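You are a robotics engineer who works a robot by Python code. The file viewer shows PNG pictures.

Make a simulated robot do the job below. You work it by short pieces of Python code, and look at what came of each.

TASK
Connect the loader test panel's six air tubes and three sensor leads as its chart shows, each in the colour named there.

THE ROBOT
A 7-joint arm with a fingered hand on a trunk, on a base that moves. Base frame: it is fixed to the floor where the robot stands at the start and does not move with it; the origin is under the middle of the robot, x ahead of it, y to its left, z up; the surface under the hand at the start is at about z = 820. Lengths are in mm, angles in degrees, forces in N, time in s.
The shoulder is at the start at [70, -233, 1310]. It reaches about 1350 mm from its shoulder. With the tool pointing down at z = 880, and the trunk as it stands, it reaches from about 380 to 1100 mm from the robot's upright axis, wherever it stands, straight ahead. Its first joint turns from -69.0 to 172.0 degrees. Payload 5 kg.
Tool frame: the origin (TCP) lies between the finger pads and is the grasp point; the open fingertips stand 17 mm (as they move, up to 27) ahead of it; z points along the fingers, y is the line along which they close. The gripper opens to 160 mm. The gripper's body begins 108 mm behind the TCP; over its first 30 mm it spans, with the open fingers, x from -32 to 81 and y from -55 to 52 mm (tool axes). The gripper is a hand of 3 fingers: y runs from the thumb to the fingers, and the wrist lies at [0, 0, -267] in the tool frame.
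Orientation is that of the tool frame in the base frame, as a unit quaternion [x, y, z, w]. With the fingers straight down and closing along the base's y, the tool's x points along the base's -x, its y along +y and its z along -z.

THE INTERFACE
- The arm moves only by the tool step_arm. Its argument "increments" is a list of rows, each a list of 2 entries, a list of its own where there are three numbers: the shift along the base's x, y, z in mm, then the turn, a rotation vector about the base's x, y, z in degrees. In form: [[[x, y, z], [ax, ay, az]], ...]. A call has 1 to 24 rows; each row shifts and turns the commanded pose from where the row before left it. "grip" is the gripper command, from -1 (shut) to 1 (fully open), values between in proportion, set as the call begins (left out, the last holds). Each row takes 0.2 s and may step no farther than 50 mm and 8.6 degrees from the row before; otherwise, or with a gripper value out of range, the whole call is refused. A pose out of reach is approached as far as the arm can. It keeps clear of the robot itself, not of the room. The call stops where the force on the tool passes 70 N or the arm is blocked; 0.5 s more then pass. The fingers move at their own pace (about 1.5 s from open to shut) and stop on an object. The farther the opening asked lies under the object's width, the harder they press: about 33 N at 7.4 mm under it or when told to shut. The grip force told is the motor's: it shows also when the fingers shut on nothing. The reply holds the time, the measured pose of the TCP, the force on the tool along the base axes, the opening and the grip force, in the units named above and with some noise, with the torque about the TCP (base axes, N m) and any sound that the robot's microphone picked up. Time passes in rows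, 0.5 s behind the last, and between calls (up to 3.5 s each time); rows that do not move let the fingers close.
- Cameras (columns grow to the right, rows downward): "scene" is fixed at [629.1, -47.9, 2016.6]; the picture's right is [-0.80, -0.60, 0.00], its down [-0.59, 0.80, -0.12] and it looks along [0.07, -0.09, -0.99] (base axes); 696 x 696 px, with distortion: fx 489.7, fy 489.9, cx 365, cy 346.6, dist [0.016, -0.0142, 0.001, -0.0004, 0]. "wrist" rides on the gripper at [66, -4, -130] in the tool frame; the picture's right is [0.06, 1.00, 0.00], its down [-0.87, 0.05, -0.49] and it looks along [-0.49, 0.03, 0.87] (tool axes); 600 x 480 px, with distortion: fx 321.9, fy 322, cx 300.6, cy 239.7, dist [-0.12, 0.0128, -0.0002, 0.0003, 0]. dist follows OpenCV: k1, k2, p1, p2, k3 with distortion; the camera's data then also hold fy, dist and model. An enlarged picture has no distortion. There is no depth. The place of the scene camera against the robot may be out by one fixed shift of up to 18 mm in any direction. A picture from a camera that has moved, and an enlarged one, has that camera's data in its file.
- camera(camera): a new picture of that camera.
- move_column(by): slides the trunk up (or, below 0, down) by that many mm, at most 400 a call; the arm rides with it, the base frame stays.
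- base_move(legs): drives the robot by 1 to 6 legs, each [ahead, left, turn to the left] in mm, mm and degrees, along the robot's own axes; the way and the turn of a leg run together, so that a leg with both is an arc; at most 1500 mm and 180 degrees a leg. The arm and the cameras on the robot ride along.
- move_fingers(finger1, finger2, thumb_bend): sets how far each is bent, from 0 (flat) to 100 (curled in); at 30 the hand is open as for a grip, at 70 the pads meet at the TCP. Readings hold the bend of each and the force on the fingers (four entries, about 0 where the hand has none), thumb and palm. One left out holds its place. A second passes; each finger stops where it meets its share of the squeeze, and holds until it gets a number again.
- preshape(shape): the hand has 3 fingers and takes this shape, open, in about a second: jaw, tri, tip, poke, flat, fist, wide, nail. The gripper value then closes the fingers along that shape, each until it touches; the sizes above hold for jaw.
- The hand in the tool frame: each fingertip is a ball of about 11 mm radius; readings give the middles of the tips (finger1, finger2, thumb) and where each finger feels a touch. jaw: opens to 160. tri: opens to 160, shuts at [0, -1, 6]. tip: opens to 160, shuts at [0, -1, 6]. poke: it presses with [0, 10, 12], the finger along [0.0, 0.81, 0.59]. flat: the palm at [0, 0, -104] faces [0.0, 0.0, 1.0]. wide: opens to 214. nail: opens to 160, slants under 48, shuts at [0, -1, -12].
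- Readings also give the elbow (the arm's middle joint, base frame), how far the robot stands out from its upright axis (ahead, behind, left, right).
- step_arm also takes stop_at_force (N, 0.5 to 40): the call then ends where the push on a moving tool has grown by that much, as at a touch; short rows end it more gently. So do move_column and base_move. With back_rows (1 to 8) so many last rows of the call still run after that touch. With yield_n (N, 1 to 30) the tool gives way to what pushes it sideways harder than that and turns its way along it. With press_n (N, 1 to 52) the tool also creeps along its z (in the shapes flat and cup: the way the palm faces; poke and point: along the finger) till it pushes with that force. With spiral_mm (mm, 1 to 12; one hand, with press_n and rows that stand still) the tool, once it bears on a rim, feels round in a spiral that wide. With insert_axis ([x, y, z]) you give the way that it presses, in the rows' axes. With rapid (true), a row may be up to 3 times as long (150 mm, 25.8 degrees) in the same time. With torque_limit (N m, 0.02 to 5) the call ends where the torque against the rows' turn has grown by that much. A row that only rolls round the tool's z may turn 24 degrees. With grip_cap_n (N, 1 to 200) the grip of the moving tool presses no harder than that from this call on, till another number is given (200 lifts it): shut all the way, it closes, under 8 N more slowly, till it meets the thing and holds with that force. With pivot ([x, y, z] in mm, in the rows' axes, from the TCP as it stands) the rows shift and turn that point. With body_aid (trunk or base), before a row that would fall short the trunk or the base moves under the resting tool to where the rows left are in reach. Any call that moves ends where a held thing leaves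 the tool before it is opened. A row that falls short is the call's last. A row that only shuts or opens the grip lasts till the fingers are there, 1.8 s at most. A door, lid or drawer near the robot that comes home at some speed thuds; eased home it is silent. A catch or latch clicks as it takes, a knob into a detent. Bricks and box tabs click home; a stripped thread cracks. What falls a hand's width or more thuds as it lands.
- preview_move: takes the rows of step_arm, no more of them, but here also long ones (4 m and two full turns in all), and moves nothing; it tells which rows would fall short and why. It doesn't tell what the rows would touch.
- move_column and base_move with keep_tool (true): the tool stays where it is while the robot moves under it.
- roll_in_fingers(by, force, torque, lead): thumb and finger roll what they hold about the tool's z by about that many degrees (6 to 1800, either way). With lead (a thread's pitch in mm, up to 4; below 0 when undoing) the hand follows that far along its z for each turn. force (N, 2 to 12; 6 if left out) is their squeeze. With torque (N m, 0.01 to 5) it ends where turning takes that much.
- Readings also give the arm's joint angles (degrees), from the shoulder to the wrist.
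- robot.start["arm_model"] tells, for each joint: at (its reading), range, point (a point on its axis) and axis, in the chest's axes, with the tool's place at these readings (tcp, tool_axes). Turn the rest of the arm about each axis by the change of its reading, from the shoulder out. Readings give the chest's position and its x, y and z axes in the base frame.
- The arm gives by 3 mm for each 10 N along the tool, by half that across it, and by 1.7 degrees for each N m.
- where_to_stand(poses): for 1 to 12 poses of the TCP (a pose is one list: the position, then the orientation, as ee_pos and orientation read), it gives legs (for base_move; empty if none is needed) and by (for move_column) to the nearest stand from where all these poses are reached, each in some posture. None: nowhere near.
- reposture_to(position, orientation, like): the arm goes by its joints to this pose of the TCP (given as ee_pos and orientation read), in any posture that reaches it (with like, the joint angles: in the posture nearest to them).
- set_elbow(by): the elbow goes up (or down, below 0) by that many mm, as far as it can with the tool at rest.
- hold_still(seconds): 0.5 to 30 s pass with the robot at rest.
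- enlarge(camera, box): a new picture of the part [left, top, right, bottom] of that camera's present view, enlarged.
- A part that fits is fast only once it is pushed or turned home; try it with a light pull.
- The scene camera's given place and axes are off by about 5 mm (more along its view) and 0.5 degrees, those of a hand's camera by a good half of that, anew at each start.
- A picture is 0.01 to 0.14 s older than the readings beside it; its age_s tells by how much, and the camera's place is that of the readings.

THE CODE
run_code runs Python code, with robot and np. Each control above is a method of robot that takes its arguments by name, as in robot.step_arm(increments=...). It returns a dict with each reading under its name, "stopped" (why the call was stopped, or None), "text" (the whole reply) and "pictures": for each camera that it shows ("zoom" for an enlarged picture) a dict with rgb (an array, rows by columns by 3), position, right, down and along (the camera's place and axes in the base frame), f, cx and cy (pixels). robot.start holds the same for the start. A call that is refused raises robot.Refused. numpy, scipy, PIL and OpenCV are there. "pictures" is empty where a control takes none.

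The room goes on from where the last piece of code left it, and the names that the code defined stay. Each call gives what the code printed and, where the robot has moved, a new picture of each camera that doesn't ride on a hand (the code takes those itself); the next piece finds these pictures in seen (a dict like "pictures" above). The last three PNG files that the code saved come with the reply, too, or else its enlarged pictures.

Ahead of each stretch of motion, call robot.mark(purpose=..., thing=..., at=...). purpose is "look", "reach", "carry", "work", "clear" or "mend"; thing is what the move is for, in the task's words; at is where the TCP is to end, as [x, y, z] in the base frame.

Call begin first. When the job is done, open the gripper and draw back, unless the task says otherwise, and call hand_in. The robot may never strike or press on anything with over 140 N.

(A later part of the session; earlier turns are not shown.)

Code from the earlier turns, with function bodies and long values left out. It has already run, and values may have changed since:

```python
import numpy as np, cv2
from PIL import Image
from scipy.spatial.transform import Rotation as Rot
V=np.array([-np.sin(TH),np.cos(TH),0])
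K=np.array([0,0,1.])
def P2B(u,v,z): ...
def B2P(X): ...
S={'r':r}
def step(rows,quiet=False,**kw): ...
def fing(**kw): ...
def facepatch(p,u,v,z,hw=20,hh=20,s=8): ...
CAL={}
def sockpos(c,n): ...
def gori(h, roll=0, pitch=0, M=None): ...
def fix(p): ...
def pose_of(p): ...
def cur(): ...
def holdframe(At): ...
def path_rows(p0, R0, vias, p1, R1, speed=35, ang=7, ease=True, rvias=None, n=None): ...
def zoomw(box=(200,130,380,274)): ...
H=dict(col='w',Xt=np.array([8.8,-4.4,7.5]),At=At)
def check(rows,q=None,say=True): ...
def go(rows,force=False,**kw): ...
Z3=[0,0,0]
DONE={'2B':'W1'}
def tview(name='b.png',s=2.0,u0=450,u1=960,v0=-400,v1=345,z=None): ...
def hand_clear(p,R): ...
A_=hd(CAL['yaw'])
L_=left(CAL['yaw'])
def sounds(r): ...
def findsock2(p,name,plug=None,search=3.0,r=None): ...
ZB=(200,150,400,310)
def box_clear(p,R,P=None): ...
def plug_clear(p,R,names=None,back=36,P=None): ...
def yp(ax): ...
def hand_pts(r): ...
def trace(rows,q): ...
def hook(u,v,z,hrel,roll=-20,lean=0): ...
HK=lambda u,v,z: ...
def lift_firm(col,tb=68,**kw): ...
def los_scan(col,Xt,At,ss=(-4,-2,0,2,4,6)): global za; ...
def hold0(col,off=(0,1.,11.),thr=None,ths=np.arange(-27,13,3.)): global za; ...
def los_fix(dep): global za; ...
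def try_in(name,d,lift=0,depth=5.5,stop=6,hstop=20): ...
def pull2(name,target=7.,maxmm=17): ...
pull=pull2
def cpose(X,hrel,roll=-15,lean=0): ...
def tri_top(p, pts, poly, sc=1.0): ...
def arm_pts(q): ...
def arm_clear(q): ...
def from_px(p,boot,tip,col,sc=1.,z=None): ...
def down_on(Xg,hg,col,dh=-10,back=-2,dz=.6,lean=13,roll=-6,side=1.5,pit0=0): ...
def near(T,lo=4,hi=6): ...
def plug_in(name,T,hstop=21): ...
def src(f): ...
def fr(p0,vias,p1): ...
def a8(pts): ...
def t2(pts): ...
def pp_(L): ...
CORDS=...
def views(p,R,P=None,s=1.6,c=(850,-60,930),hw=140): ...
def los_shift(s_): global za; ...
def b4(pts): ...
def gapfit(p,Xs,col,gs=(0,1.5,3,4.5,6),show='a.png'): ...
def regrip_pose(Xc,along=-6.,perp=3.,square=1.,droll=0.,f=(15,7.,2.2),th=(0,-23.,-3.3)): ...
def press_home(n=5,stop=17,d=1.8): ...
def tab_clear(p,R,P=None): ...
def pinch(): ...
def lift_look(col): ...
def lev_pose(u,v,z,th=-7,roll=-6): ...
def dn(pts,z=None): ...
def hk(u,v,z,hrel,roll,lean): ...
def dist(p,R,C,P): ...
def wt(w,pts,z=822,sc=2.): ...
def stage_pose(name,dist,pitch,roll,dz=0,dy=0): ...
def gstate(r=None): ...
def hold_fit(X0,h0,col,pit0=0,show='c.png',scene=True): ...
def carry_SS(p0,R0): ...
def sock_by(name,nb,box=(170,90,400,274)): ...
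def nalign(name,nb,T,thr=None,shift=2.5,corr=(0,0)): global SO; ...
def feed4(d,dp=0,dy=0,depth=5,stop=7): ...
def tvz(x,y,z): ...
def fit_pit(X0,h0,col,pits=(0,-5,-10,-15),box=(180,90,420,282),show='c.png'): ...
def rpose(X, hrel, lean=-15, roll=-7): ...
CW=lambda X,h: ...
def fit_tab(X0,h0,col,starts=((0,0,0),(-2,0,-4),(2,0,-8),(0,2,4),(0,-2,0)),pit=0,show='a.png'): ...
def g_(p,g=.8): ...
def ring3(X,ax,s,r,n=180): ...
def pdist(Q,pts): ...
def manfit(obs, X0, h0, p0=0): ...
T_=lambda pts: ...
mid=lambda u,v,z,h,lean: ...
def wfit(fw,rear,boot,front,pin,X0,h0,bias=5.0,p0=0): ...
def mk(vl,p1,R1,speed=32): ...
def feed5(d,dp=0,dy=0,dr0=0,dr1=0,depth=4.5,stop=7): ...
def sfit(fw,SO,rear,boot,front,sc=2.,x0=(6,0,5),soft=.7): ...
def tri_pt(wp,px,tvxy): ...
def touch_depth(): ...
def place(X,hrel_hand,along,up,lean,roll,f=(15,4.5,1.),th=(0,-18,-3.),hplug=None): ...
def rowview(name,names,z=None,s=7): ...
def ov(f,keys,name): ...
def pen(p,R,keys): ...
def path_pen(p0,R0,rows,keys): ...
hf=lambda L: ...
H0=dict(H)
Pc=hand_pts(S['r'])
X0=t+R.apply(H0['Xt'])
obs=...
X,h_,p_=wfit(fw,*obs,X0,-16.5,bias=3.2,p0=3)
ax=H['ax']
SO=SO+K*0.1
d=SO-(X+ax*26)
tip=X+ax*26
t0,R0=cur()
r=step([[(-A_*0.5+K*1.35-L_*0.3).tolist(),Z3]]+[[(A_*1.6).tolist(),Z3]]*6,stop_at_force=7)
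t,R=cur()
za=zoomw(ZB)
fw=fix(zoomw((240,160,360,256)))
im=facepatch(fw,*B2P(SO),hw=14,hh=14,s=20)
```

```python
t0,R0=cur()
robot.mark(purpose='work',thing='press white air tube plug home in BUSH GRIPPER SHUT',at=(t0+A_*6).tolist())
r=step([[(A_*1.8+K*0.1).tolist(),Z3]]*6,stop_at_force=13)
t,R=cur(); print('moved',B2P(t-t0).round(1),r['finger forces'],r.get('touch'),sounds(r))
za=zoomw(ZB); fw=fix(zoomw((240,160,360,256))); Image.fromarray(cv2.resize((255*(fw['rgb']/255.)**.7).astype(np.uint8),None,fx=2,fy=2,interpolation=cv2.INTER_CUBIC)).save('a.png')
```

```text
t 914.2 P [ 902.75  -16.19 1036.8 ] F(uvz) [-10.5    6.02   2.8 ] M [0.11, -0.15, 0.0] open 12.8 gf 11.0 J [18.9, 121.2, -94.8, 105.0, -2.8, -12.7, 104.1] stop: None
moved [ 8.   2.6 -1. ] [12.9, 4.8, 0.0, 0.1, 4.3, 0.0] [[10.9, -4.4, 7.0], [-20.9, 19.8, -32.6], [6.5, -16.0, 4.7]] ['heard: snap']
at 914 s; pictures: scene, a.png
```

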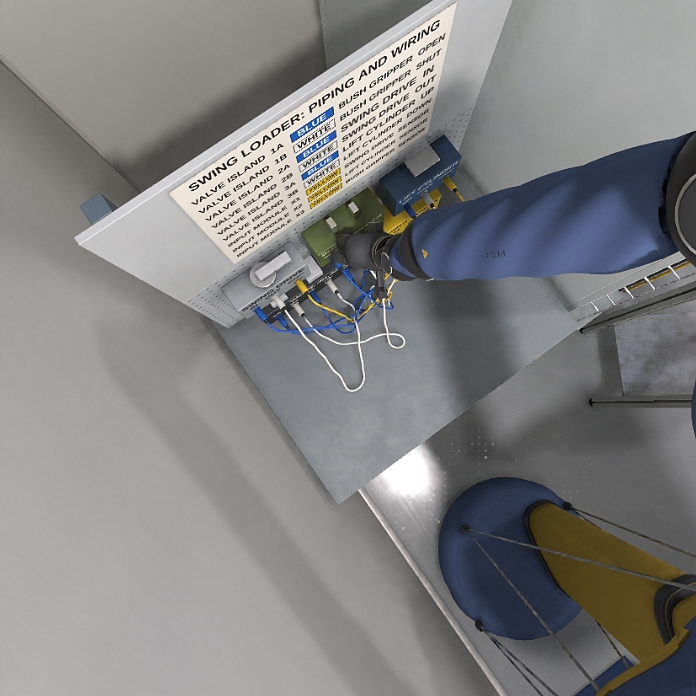

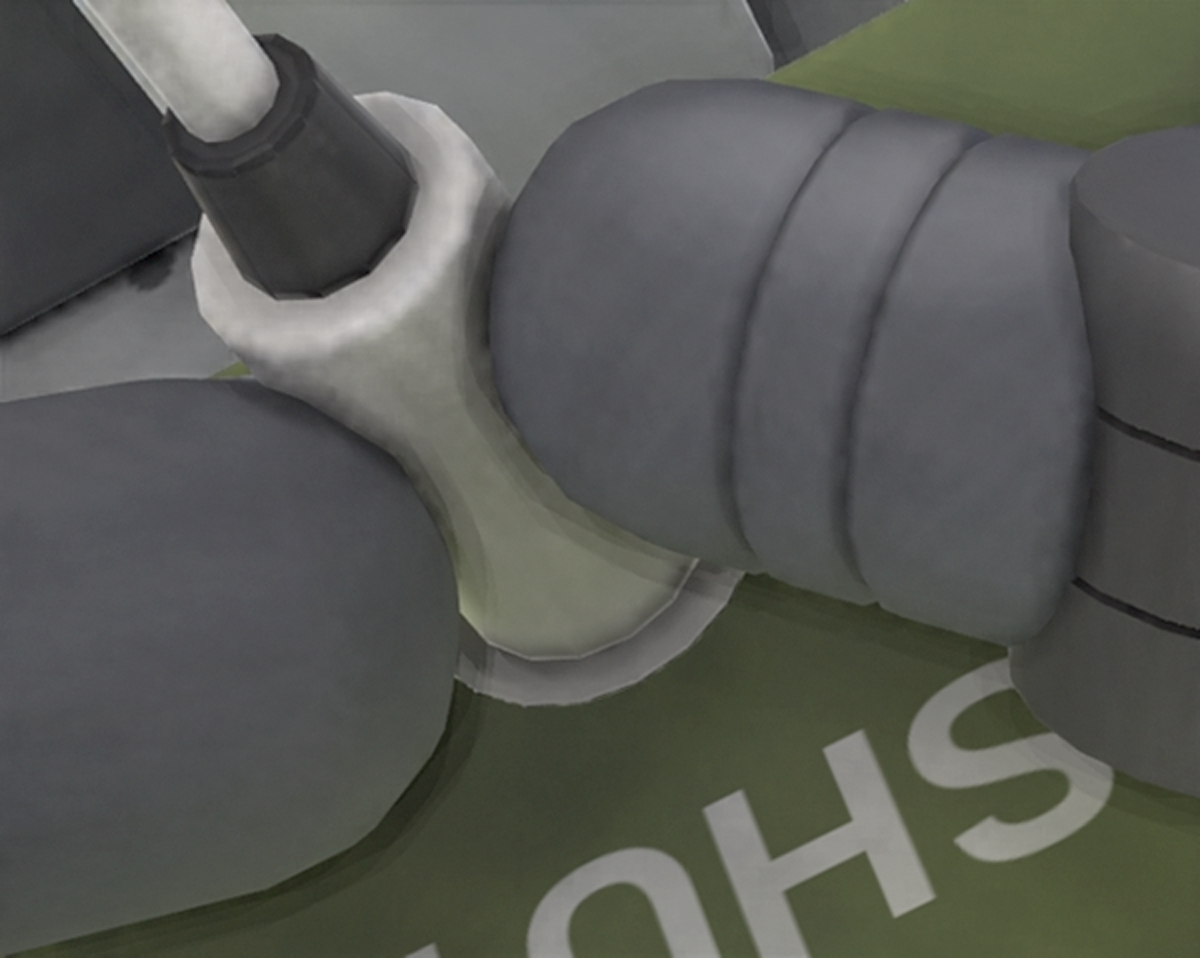

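```python
robot.mark(purpose='work',thing='light pull on the white air tube in BUSH GRIPPER SHUT',at=(cur()[0]-A_*4).tolist())
F=pull('SHUT',6)
r=S['r']; print(r['text'])
fw=fix(zoomw((240,160,360,256))); Image.fromarray((255*(fw['rgb']/255.)**.7).astype(np.uint8)).save('a.png')
```

```text
pull 8.6 mm -> 3.5 N [] ff [14.4, 0.0, 0.0, 0.0, 14.0, 0.0] None
clock: 915.5
ee_pos: [851.9, -290.6, 1035.9]
orientation: [0.389, 0.884, 0.066, 0.251]
contact_force: [3.6, 0.2, -1.3]
mean force: [3.73, 0.25, -0.43]
moment: [-0.03, -0.04, 0.03]
opening: 12.6
grip_force: 14.6
shape: fingers
bend: [73.0, 100.0, 64.0]
finger forces: [14.4, 0.0, 0.0, 0.0, 14.0, 0.0]
fingertips: [[15.5, 5.5, 0.6], [-15.1, -26.4, -53.0], [-0.4, -17.4, -2.6]]
touch: [[10.9, 0.2, 7.1], -, [6.5, -11.8, 8.4]]
joint angles: [18.9, 121.5, -95.1, 105.8, -2.6, -13.5, 104.0]
elbow: [503.6, -284.6, 1749.2]
joints allow a turn about the tool's z of: [80.0, -300.0]
trunk travel left (down, up): [-894.0, 46.0]
robot x, y, heading: [-137.2, 61.4, 63.1]
stands out: [280.0, 280.0, 280.0, 1064.0]
chest position: [-128.5, 58.5, 1503.2]
chest axes: [[0.4545, 0.8907, -0.0006], [-0.8907, 0.4545, 0.0074], [0.0069, -0.0028, 1.0]]
stops so far: 1
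at 916 s; pictures: scene, c.png, a.png
```

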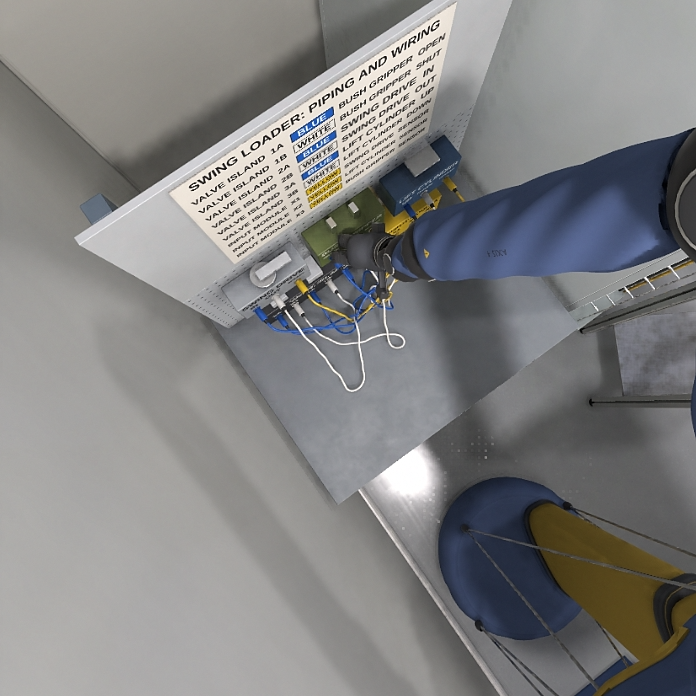

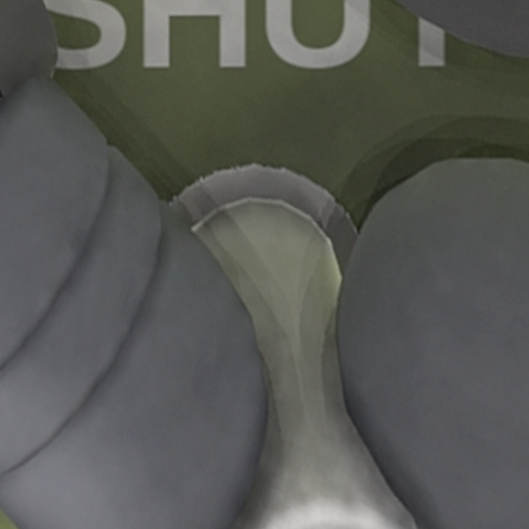

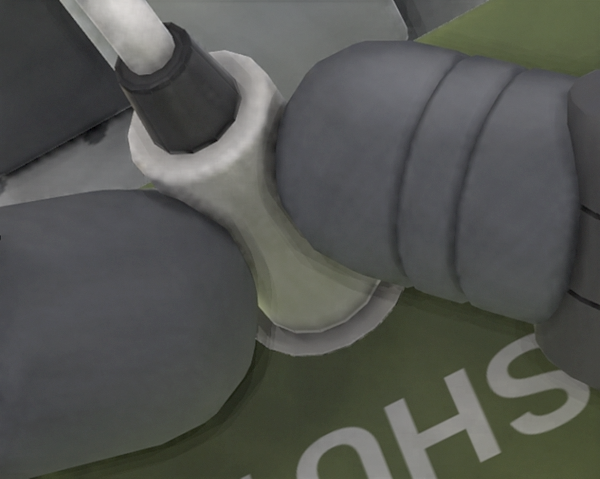

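```python
DONE['SHUT']='W2'
p0,R0=cur()
p1,R1=mid(660,50,1110,5,0)
rows=path_rows(p0,R0,[p0+K*18-A_*9,P2B(820,-8,1085)],p1,R1,speed=40,ang=8,rvias=[(.12,R0)])
ok,q=check(rows); trace(rows,None); path_pen(p0,R0,rows[:3],['OPEN','GS'])
assert ok
robot.mark(purpose='clear',thing='white air tube at BUSH GRIPPER SHUT',at=p1.tolist())
fing(finger1=70,thumb_bend=59)
p0,R0=cur(); rows=path_rows(p0,R0,[p0+K*18-A_*9,P2B(820,-8,1085)],p1,R1,speed=40,ang=8,rvias=[(.12,R0)])
r=go(rows); print(sounds(r))
o=tview('b.png')
rowview('a.png',['IN','OUT','SS','OPEN','SHUT','GS','UP','DOWN','LS','1A','1B','2A','2B','3A','3B','X1','X2','X3'],s=6)
Image.fromarray(robot.camera(camera='wrist')['pictures']['wrist']['rgb']).save('c.png')
```

```text
sim: rows 8 margin 5 clear 131 ok True end [  24.  135. -103.  139.   15.  -32.   79.] elbow [ 492. -183. 1835.]
     [ 19. 124. -94. 108.  -3. -14. 104.] 23 142 [ 563. -132. 1766.]
     [ 20. 131. -98. 123.   5. -22.  95.] 16 167 [ 519. -153. 1820.]
     [  23.  135. -102.  137.   13.  -31.   81.] 7 142 [ 493. -179. 1836.]
     [  24.  135. -103.  139.   15.  -32.   79.] 5 137 [ 492. -183. 1835.]
0 [ 895.  -20. 1044.] wall 296 {'GS': (18, 'thd')}
0 [ 890.  -20. 1054.] wall 296 {}
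1 [ 873.  -18. 1063.] wall 297 {}
1 [ 856.  -16. 1073.] wall 297 {}
2 [ 838.  -12. 1079.] wall 299 {}
2 [ 820.   -8. 1085.] wall 300 {}
t 916.6 bend [70.0, 100.0, 60.0] tips [[14.8, 10.4, 7.6], [-15.1, -26.4, -53.0], [0.4, -25.1, -1.6]] ff [0.0, 0.0, 0.0, 0.0, 0.0, 0.0] gf 0.0 F(uvz) [0.7  0.12 0.3 ] stop None
sim: rows 8 margin 6 clear 133 ok True end [  24.  134. -103.  138.   14.  -32.   80.] elbow [ 492. -183. 1833.]
t 918.7 P [ 662.53   47.   1122.4 ] F(uvz) [0.67 0.21 0.1 ] M [0.0, -0.01, -0.01] open 23.9 gf 0.1 J [23.1, 134.0, -102.2, 138.3, 14.2, -32.7, 80.2] stop: None
[]
at 919 s; pictures: scene, b.png, a.png, c.png
```

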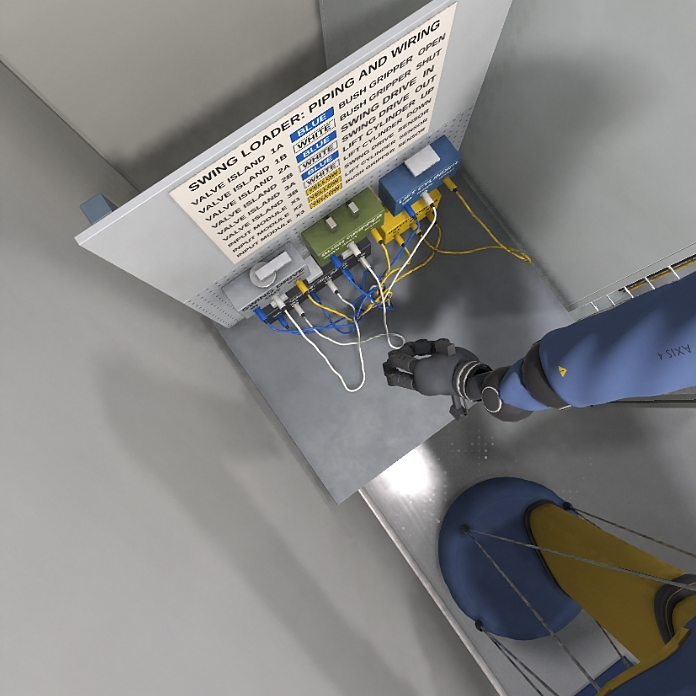

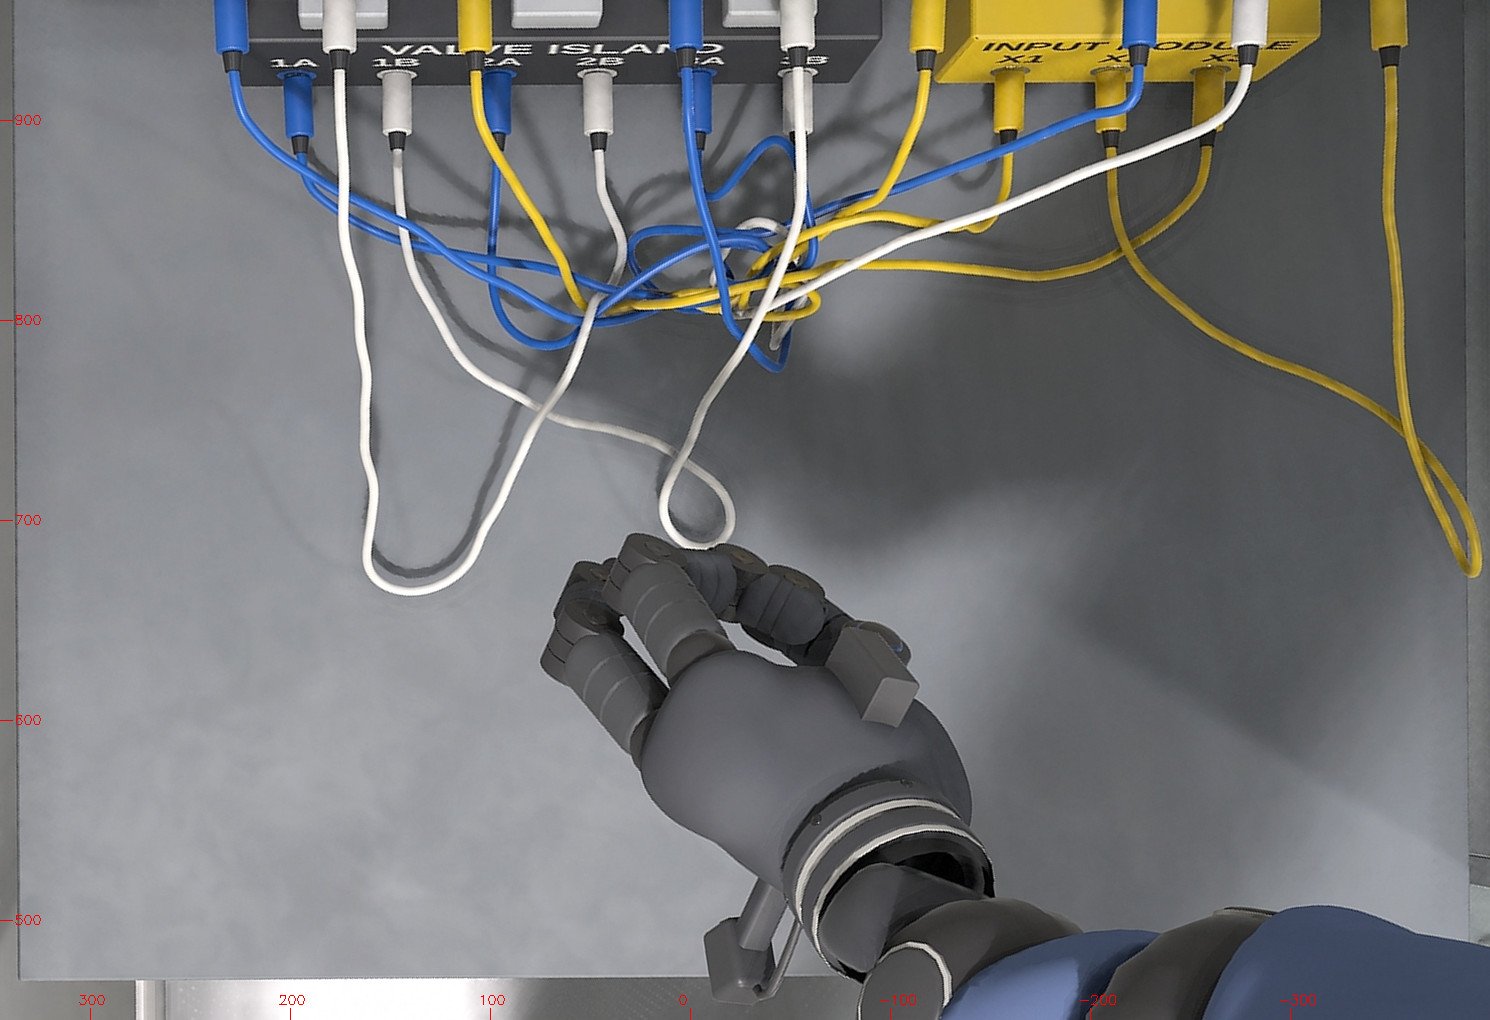

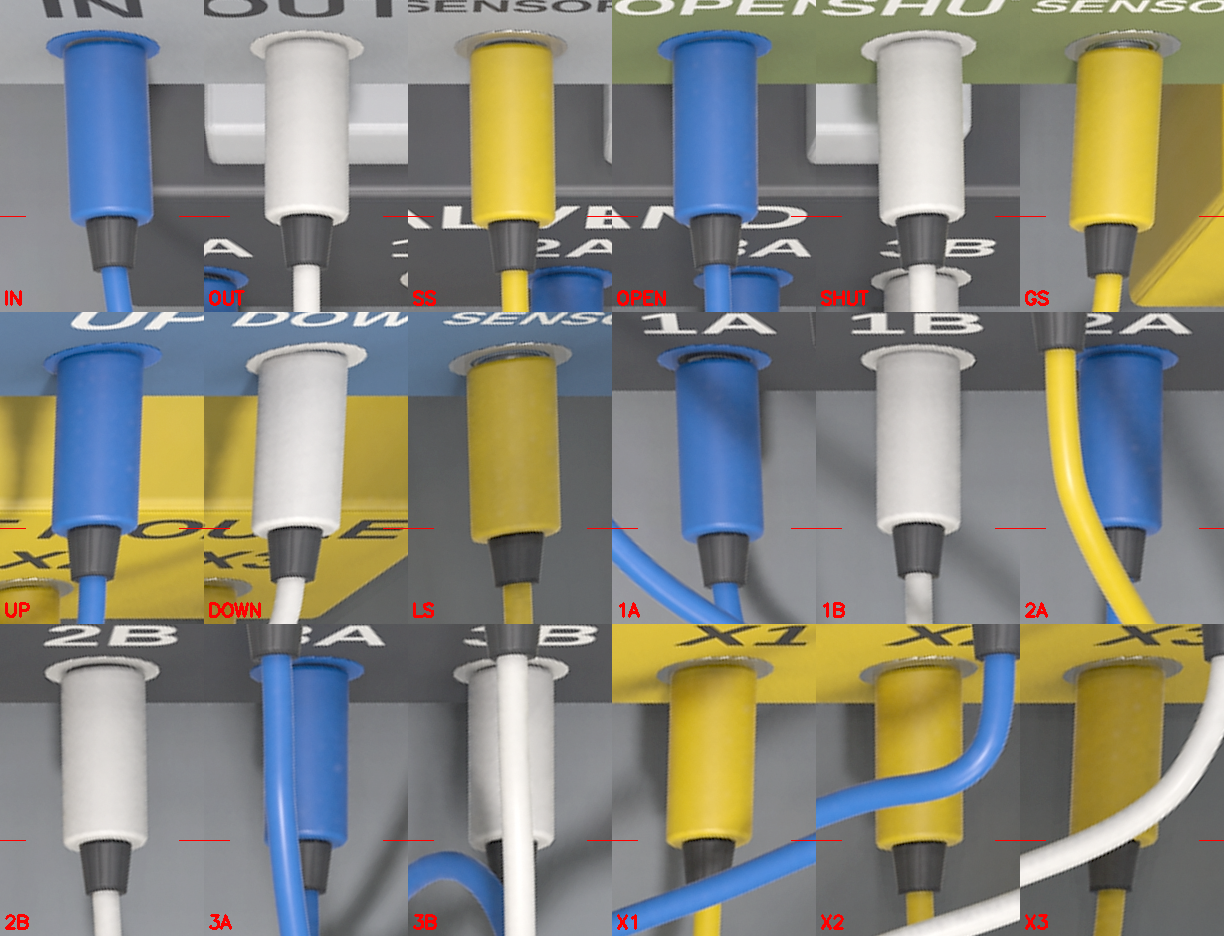

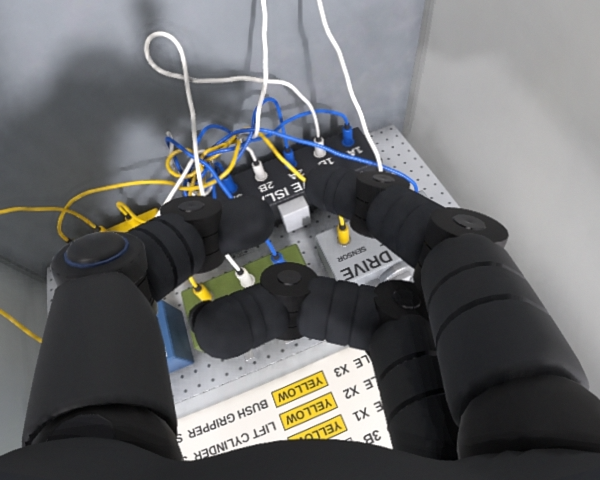

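```python
z=robot.enlarge(camera='scene',box=[335,245,425,335])['pictures']['zoom']
Image.fromarray(cv2.resize((255*(z['rgb']/255.)**.7).astype(np.uint8),None,fx=1.8,fy=1.8,interpolation=cv2.INTER_CUBIC)).save('a.png')
z=zoomw((155,95,295,207))
Image.fromarray(cv2.resize((255*(z['rgb'][::-1,::-1]/255.)**.7).astype(np.uint8),None,fx=2,fy=2,interpolation=cv2.INTER_CUBIC)).save('b.png')
z=robot.enlarge(camera='scene',box=[160,0,480,320])['pictures']['zoom']
Image.fromarray(cv2.resize(z['rgb'],None,fx=1.6,fy=1.6,interpolation=cv2.INTER_CUBIC)).save('c.png')
```

```text
at 919 s; pictures: a.png, b.png, c.png
```

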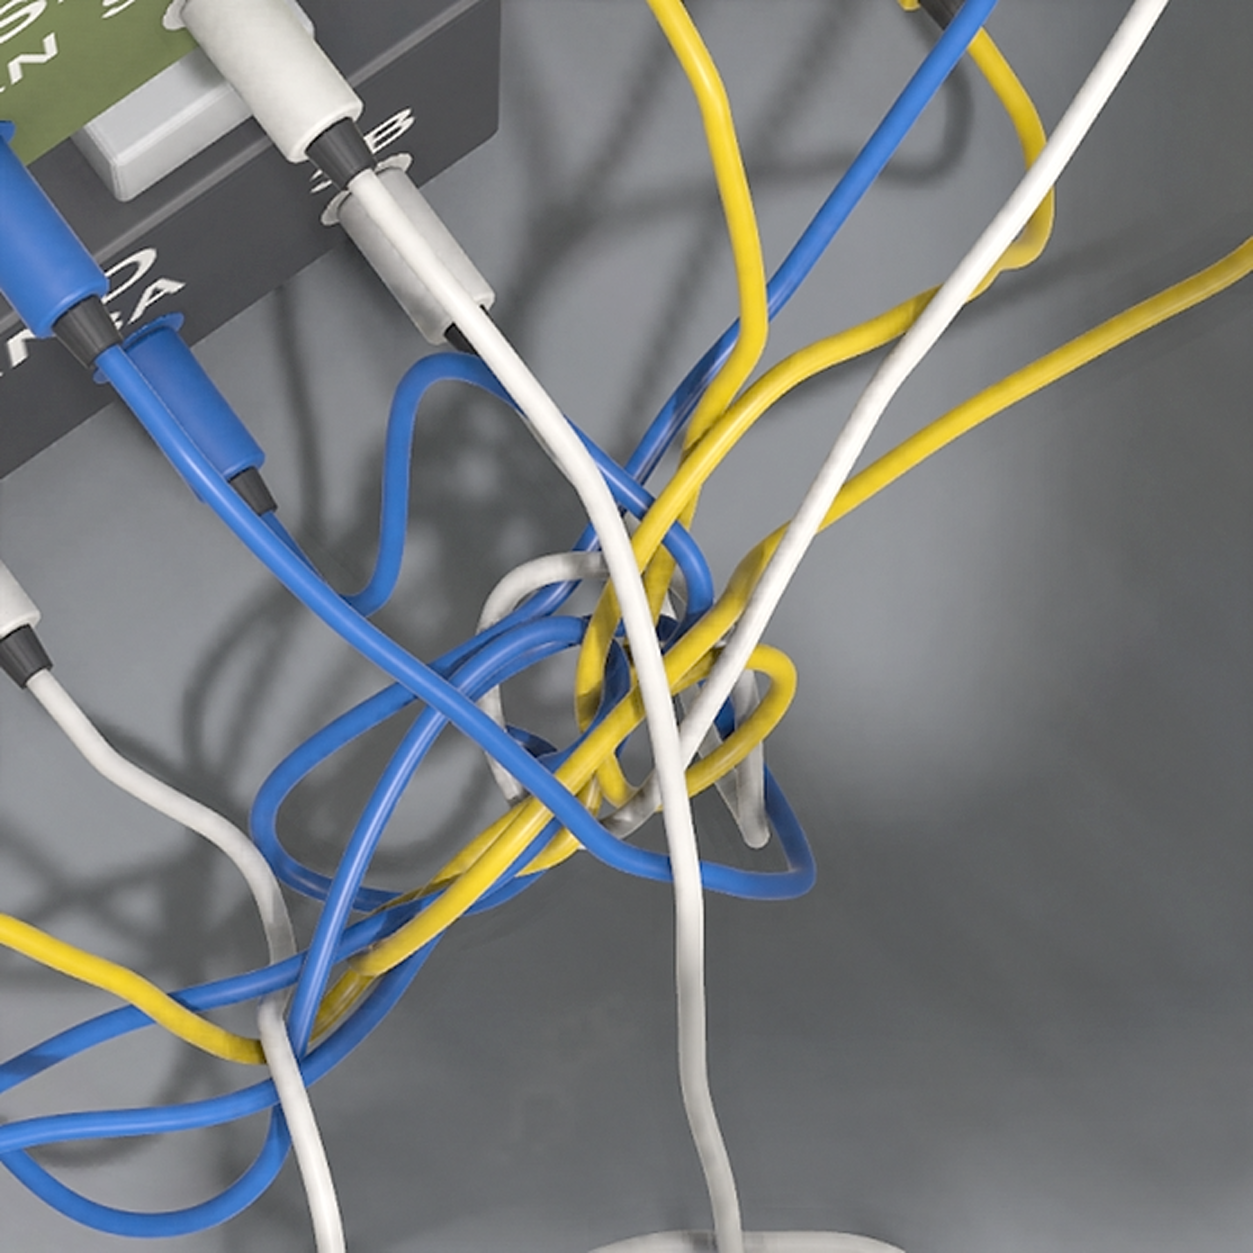

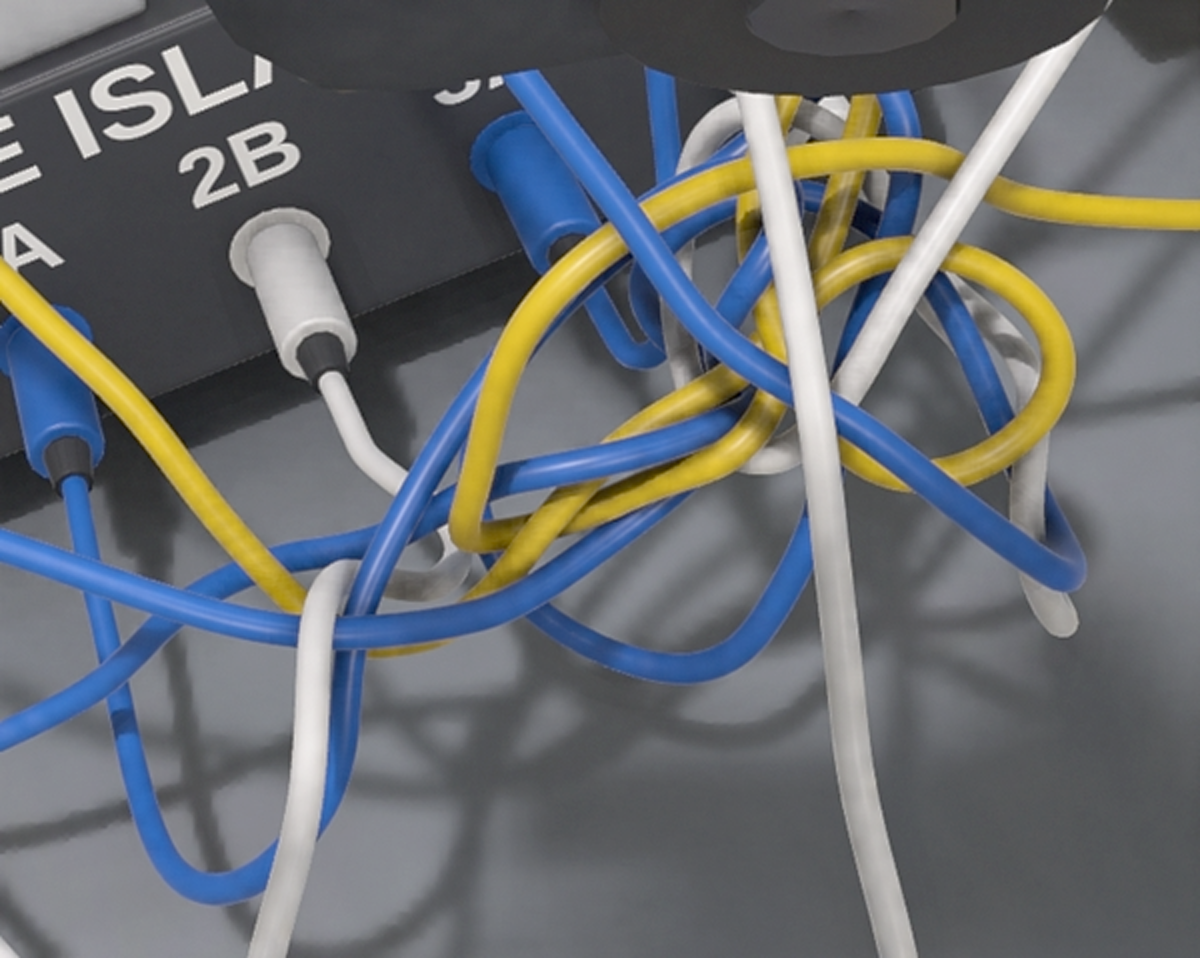

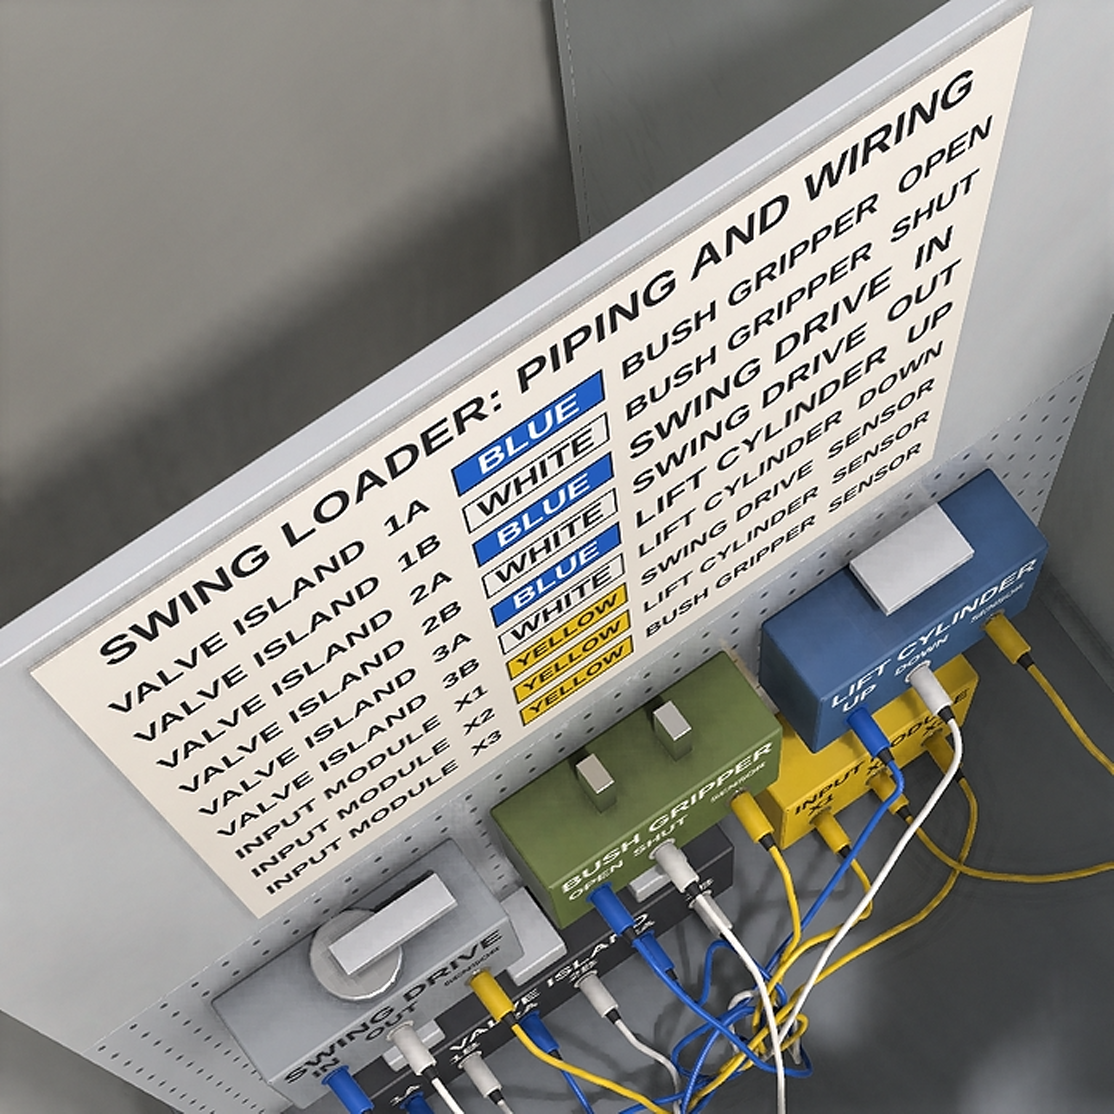

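```python
CORDS['SHUT']=T_([(797,68,1024),(800,150,1018),(795,230,1000),(760,320,960),(715,395,915),(680,470,860),(665,520,830)])
CORDS['DOWN']=T_([(1248,66,1024),(1225,115,1020),(1100,165,1005),(950,230,985),(800,295,960)])
CORDS['UP']=T_([(1138,66,1024),(1120,105,1020),(1000,150,1000),(900,190,975),(820,215,950)])
CORDS['LS']=T_([(1390,66,1024),(1387,150,1018),(1392,280,985),(1405,420,920),(1465,560,850)])
CORDS['W1']=T_([(340,70,1024),(343,180,1015),(358,300,975),(367,450,905),(368,550,850),(405,592,838),(465,565,838),(510,480,850),(560,385,875),(595,300,900)])
CORDS['W2']=T_([(398,150,873),(402,240,868),(440,330,855),(500,385,840),(600,428,826),(690,465,822)])
def shoulder_pose(name,gap,pitch,roll,dh=0,f=(15,2,-.5),th=(0,-16.5,-3.5),along=-24.5,perp=4.5,square=.7,say=True):
    R=gori(CAL['yaw']+dh,roll,pitch,holdframe(H0['At'])); f=np.array(f); th=np.array(th); ln=R.apply(f-th); ln/=np.linalg.norm(ln)
    ang=np.arcsin(ln@A_); axs=np.cross(A_,ln); axs/=np.linalg.norm(axs); Rn=Rot.from_rotvec(axs*ang*square)*R
    up=np.cross(A_,ln); up/=np.linalg.norm(up); up*=np.sign(up[2])
    Xc=sockpos(CAL,name)-A_*(14+gap); pn=Xc+A_*along+up*perp-Rn.apply((f+th)/2)
    Pq=hand_pts({'fingertips':[[15,10.5,6],0,[0,-25,-2]]})
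    if say: print(name,pitch,roll,'sq',round(np.degrees(ang),1),B2P(pn).round(),[B2P(pn+Rn.apply(q)-Xc).round(1).tolist() for q in (f,th)],box_clear(pn+A_*5,Rn,Pq),plug_clear(pn,Rn,P=Pq),'wall',round(hand_clear(pn,Rn)['wall']),'wrist',B2P(pn+Rn.apply([0,0,-267])).round(),'\n     ',{k:v[:2] for k,v in pen(pn,Rn,['SHUT','DOWN','UP','LS','GS','W1','IN','W2','B2','SS']).items()})
    return pn,Rn
pG,RG=shoulder_pose('GS',1.5,-8,-4)
for roll in (-4,-12,-18): pL,RL=shoulder_pose('LS',1.3,-8,roll)
for pitch,roll in ((-8,-4),(-8,-20),(-8,-30),(5,-30),(10,-15)): shoulder_pose('1A',1.0,pitch,roll)
```

```text
GS -8 -4 sq -1.8 [ 881.  -74. 1032.] [[-24.7, 12.2, 3.5], [-24.3, -11.7, 5.5]] (12.9, 'f2m') {'GS': (3.0, 'thtip'), 'SHUT': (13.1, 'f1d')} wall 244 wrist [ 741.  -91. 1259.] 
      {'SHUT': (13, 'f1d'), 'UP': (19, 'thd'), 'GS': (4, 'thtip')}
LS -8 -4 sq -1.8 [ 883. -265. 1032.] [[-24.7, 12.2, 3.5], [-24.3, -11.7, 5.5]] (12.1, 'f1d') {'LS': (3.0, 'thtip'), 'DOWN': (13.1, 'f1d')} wall 54 wrist [ 742. -281. 1259.] 
      {'DOWN': (15, 'f1d'), 'LS': (1, 'thtip')}
LS -8 -12 sq -2.9 [ 883. -263. 1032.] [[-24.8, 12.6, 1.7], [-24.3, -10.8, 7.0]] (10.7, 'f2m') {'LS': (3.0, 'thtip'), 'DOWN': (7.2, 'f1d')} wall 60 wrist [ 742. -249. 1258.] 
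      {'DOWN': (11, 'f1d'), 'LS': (1, 'thtip')}
LS -8 -18 sq -3.7 [ 883. -263. 1031.] [[-24.8, 12.7, 0.4], [-24.2, -10.1, 8.1]] (9.0, 'f2m') {'LS': (3.0, 'thtip'), 'DOWN': (2.7, 'f1d')} wall 65 wrist [ 741. -226. 1255.] 
      {'DOWN': (8, 'f1d'), 'LS': (1, 'thtip')}
1A -8 -4 sq -1.8 [880. 197. 882.] [[-24.7, 12.2, 3.5], [-24.3, -11.7, 5.5]] (13.3, 'f2m') {'1A': (3.0, 'thtip'), '1B': (9.3, 'thd'), 'IN': (9.9, 'palm'), 'OUT': (23.9, 'lug')} wall 106 wrist [ 740.  180. 1108.] 
      {'W1': (-29, 'palm'), 'IN': (-11, 'palm'), 'W2': (8, 'thd'), 'B2': (-1, 'thtip')}
1A -8 -20 sq -4.0 [880. 199. 881.] [[-24.8, 12.7, -0.0], [-24.2, -9.8, 8.4]] (10.1, 'f2m') {'1A': (2.9, 'thtip'), '1B': (15.8, 'thtip')} wall 76 wrist [ 738.  243. 1102.] 
      {'W1': (-6, 'palm'), 'IN': (-2, 'lug'), 'W2': (19, 'thmid'), 'B2': (-1, 'thtip')}
1A -8 -30 sq -5.2 [880. 200. 880.] [[-24.9, 12.5, -2.2], [-24.1, -8.2, 10.0]] (13.3, 'f2m') {'1A': (2.9, 'thtip'), '1B': (18.6, 'thtip')} wall 55 wrist [ 736.  280. 1090.] 
      {'W1': (8, 'palm'), 'IN': (7, 'palm'), 'B2': (0, 'thtip')}
1A 5 -30 sq 1.4 [879. 201. 882.] [[-24.5, 12.5, -2.3], [-24.5, -8.1, 10.0]] (20.8, 'f1tip') {'1A': (3.2, 'thtip'), '1B': (17.8, 'thtip')} wall 61 wrist [ 693.  270. 1061.] 
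      {'W1': (6, 'palm'), 'IN': (17, 'palm'), 'W2': (19, 'thd'), 'B2': (0, 'thtip')}
1A 10 -15 sq 1.6 [879. 199. 884.] [[-24.5, 12.6, 1.0], [-24.5, -10.4, 7.6]] (20.6, 'f1tip') {'1A': (3.0, 'thtip'), '1B': (11.9, 'thd')} wall 93 wrist [ 676.  214. 1057.] 
      {'W1': (-14, 'palm'), 'IN': (12, 'lug'), 'W2': (10, 'thmid'), 'B2': (-1, 'thtip')}
at 919 s; pictures: none, as the robot has not moved
```

```python
def path_rep(p0,R0,rows,keys,P=None):
    p=np.array(p0); R=R0
    for n,(d_,rv) in enumerate(rows):
        for k in range(2):
            p=p+np.array(d_)/2; R=Rot.from_rotvec(np.radians(rv)/2)*R; o=pen(p,R,keys); pc=plug_clear(p,R,P=P); b=box_clear(p,R,P)
            if o or pc or b[0]<20: print(n,B2P(p).round(),b,pc,{k:v[:2] for k,v in o.items()})
Pq=hand_pts({'fingertips':[[15,10.5,6],0,[0,-25,-2]]})
pG,RG=shoulder_pose('GS',1.5,-6,-2)
p0,R0=cur(); pG=pG+V*0.8-K*0.8
rows=path_rows(p0,R0,[P2B(790,-50,1092),pG-A_*16+K*24],pG,RG,speed=38,ang=8,rvias=[(.75,RG)])
path_rep(p0,R0,rows,['SHUT','DOWN','UP','GS'],Pq); ok,q=check(rows); assert ok
robot.mark(purpose='reach',thing='yellow sensor lead plug in BUSH GRIPPER SENSOR',at=pG.tolist())
r=go(rows); print(r['finger forces'],sounds(r))
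za=zoomw(ZB); fw=fix(za); Image.fromarray(cv2.resize((255*(fw['rgb']/255.)**.7).astype(np.uint8),None,fx=2,fy=2,interpolation=cv2.INTER_CUBIC)).save('a.png')
Xc=sockpos(CAL,'GS')-A_*15.5
SO,sc,im=findsock2(za,'GS',(Xc,A_,'y'),4); print(B2P(SO),B2P(sockpos(CAL,'GS')),sc); Image.fromarray(im).save('b.png')
```

```text
GS -6 -2 sq -1.5 [ 881.  -75. 1033.] [[-24.7, 12.1, 3.9], [-24.3, -11.9, 5.1]] (14.1, 'f1d') {'GS': (3.0, 'thtip'), 'SHUT': (14.8, 'f1d')} wall 239 wrist [ 733.  -99. 1253.] 
      {'SHUT': (14, 'f1d'), 'UP': (17, 'thd'), 'GS': (4, 'thtip')}
7 [ 862.  -73. 1056.] (38.6, 'f1d') {'GS': (23.9, 'thtip')} {}
7 [ 874.  -74. 1044.] (25.9, 'f1d') {'GS': (10.1, 'thtip')} {'GS': (10, 'thtip')}
8 [ 878.  -74. 1038.] (22.5, 'f1d') {'GS': (5.3, 'thtip'), 'SHUT': (19.3, 'f1d')} {'SHUT': (16, 'f1d'), 'GS': (5, 'thtip')}
8 [ 881.  -74. 1032.] (18.9, 'f2m') {'GS': (2.0, 'thtip'), 'SHUT': (13.7, 'f1d')} {'SHUT': (13, 'f1d'), 'UP': (17, 'thd'), 'GS': (3, 'thtip')}
sim: rows 9 margin 7 clear 138 ok True end [  24.  122. -106.  108.    7.  -19.  104.] elbow [ 563. -157. 1744.]
sim: rows 9 margin 7 clear 138 ok True end [  24.  122. -106.  108.    7.  -19.  104.] elbow [ 563. -157. 1744.]
t 920.9 P [ 878.85  -73.74 1031.9 ] F(uvz) [0.96 0.93 1.2 ] M [0.01, -0.01, 0.02] open 23.9 gf 0.0 J [24.6, 122.7, -106.2, 108.3, 7.0, -18.4, 103.2] stop: None
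[0.0, 0.0, 0.1, 0.0, 0.0, 0.0] []
[ 911.57  -75.69 1022.11] [ 911.57  -76.02 1023.82] 0.38431985808661706
at 921 s; pictures: scene, a.png, b.png
```

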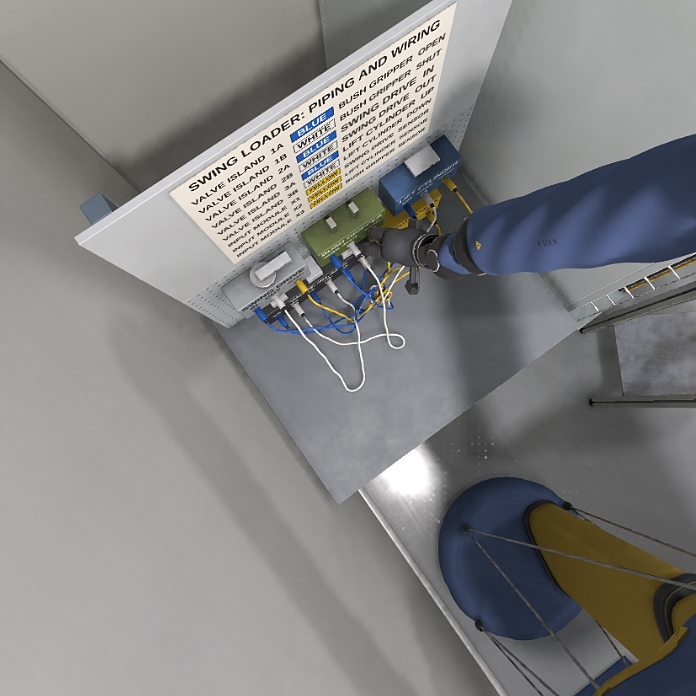

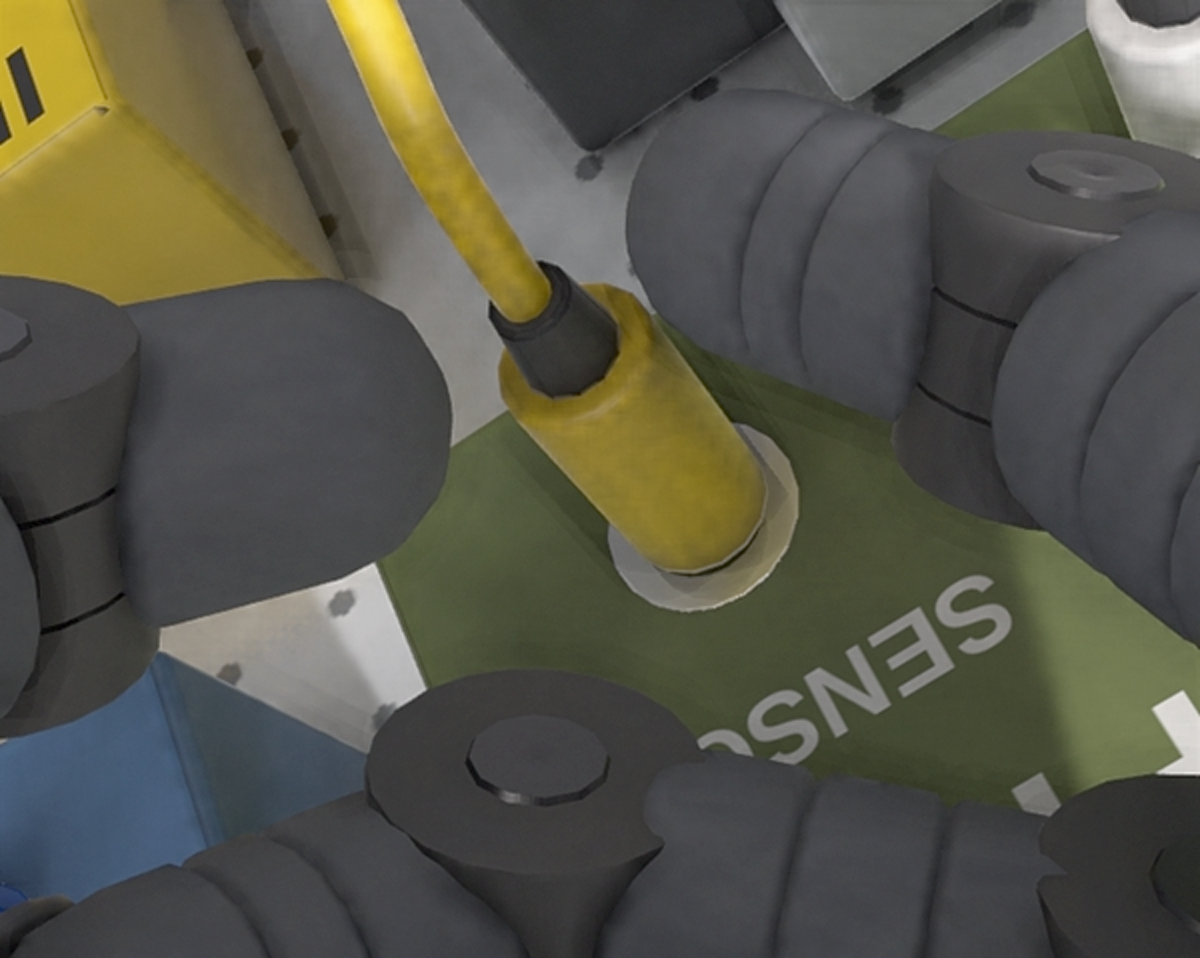

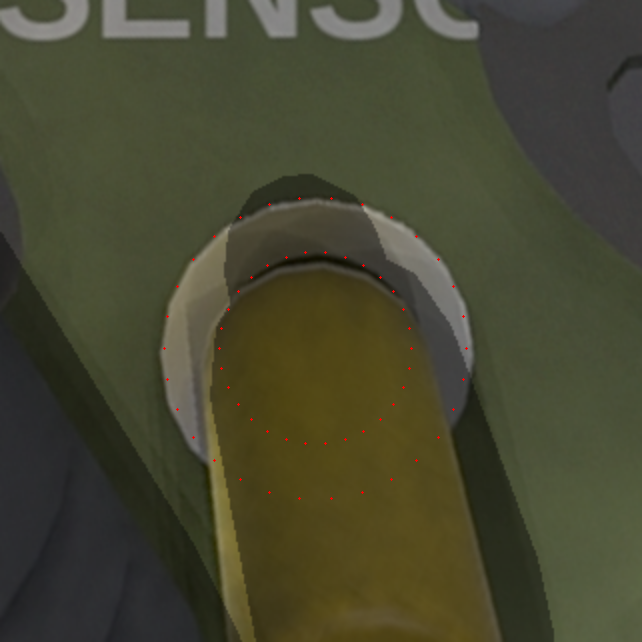

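```python
s,Xs,axs=sfit(fw,SO,[(499,372),(505,402),(585,286),(607,283),(632,294)],(522,298),[(660,568),(695,574),(730,558),(755,530),(765,495)],x0=(1.5,0,2),soft=.3)
pn,Rn=regrip_pose(Xs-axs*24.5,0,4.5,0,0,f=(15,2,-.5),th=(0,-16.5,-3.5))
```

```text
gap,yaw,pitch,offs [ 1.3 -2.   5.8  0.1 -0.3] rms 0.22
  balls F,T [[-21.0, 18.8, 4.0], [-29.3, -18.5, 2.8]]
square by -0.8 move [ 3.9  1.6 -4.4] [array([-0.2, 12.2,  4. ]), array([  0.2, -11.8,   5. ])] (15.7, 'f2m') {'GS': (-1.8, 'thtip'), 'SHUT': (11.7, 'f1d')} {'GS': (3, 'thtip'), 'UP': (14, 'thd'), 'SHUT': (15, 'f1d')}
at 921 s; pictures: none, as the robot has not moved
```

```python
t0,R0=cur()
robot.mark(purpose='work',thing='press yellow sensor lead plug home in BUSH GRIPPER SENSOR',at=(t0+A_*6-K*3).tolist())
r=step([[(A_*2.8+L_*1.2-K*3.6).tolist(),Z3]])
r=fing(finger1=79,thumb_bend=64); print(r.get('touch'),sounds(r))
F=np.array(r['contact_force']); Fl=F-A_*(F@A_); t0,R0=cur(); n=int(np.clip(np.ceil((15+F@A_)*0.55/1.8)+1,3,7))
r=step([[(A_*1.8+Fl*0.15+K*0.5).tolist(),Z3]]*2+[[(A_*1.8).tolist(),Z3]]*(n-2),stop_at_force=max(6,16+F@A_))
t,R=cur(); print(n,'moved',B2P(t-t0).round(1),r['finger forces'],r.get('touch'),sounds(r))
za=zoomw(ZB); fw=fix(za); Image.fromarray(cv2.resize((255*(fw['rgb']/255.)**.7).astype(np.uint8),None,fx=2,fy=2,interpolation=cv2.INTER_CUBIC)).save('a.png')
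```

```text
t 921.6 P [ 883.05  -74.09 1028.2 ] F(uvz) [-0.01 -0.32  0.6 ] M [0.07, 0.0, 0.0] open 23.9 gf 0.0 J [24.6, 122.2, -106.3, 107.7, 6.9, -18.4, 103.3] stop: None
t 923.2 bend [74.0, 100.0, 64.0] tips [[14.7, 2.9, -0.3], [-15.1, -26.4, -53.0], [-0.8, -16.3, -3.1]] ff [7.5, 0.0, 0.0, 0.0, 9.8, 0.0] gf 9.0 F(uvz) [ 0.23 -1.4  -0.4 ] stop None
[[10.0, -2.5, -1.4], None, [4.1, -7.9, -0.9]] []
t 925.3 P [ 885.68  -75.78 1027.1 ] F(uvz) [-6.46 -4.13 -0.6 ] M [-0.02, -0.01, 0.0] open 8.8 gf 15.2 J [24.6, 122.1, -106.1, 107.1, 6.4, -17.2, 103.6] stop: stopped in row 6: the force on the tool changed by as much as was asked; the commanded pose now lies on the row's line, as far along as the tool got
6 moved [ 1.1 -2.5  0.9] [12.2, 0.0, 0.1, 0.0, 18.3, 0.0] [[9.1, -0.7, -1.6], None, [3.7, -7.3, -1.6]] []
at 925 s; pictures: scene, a.png
```

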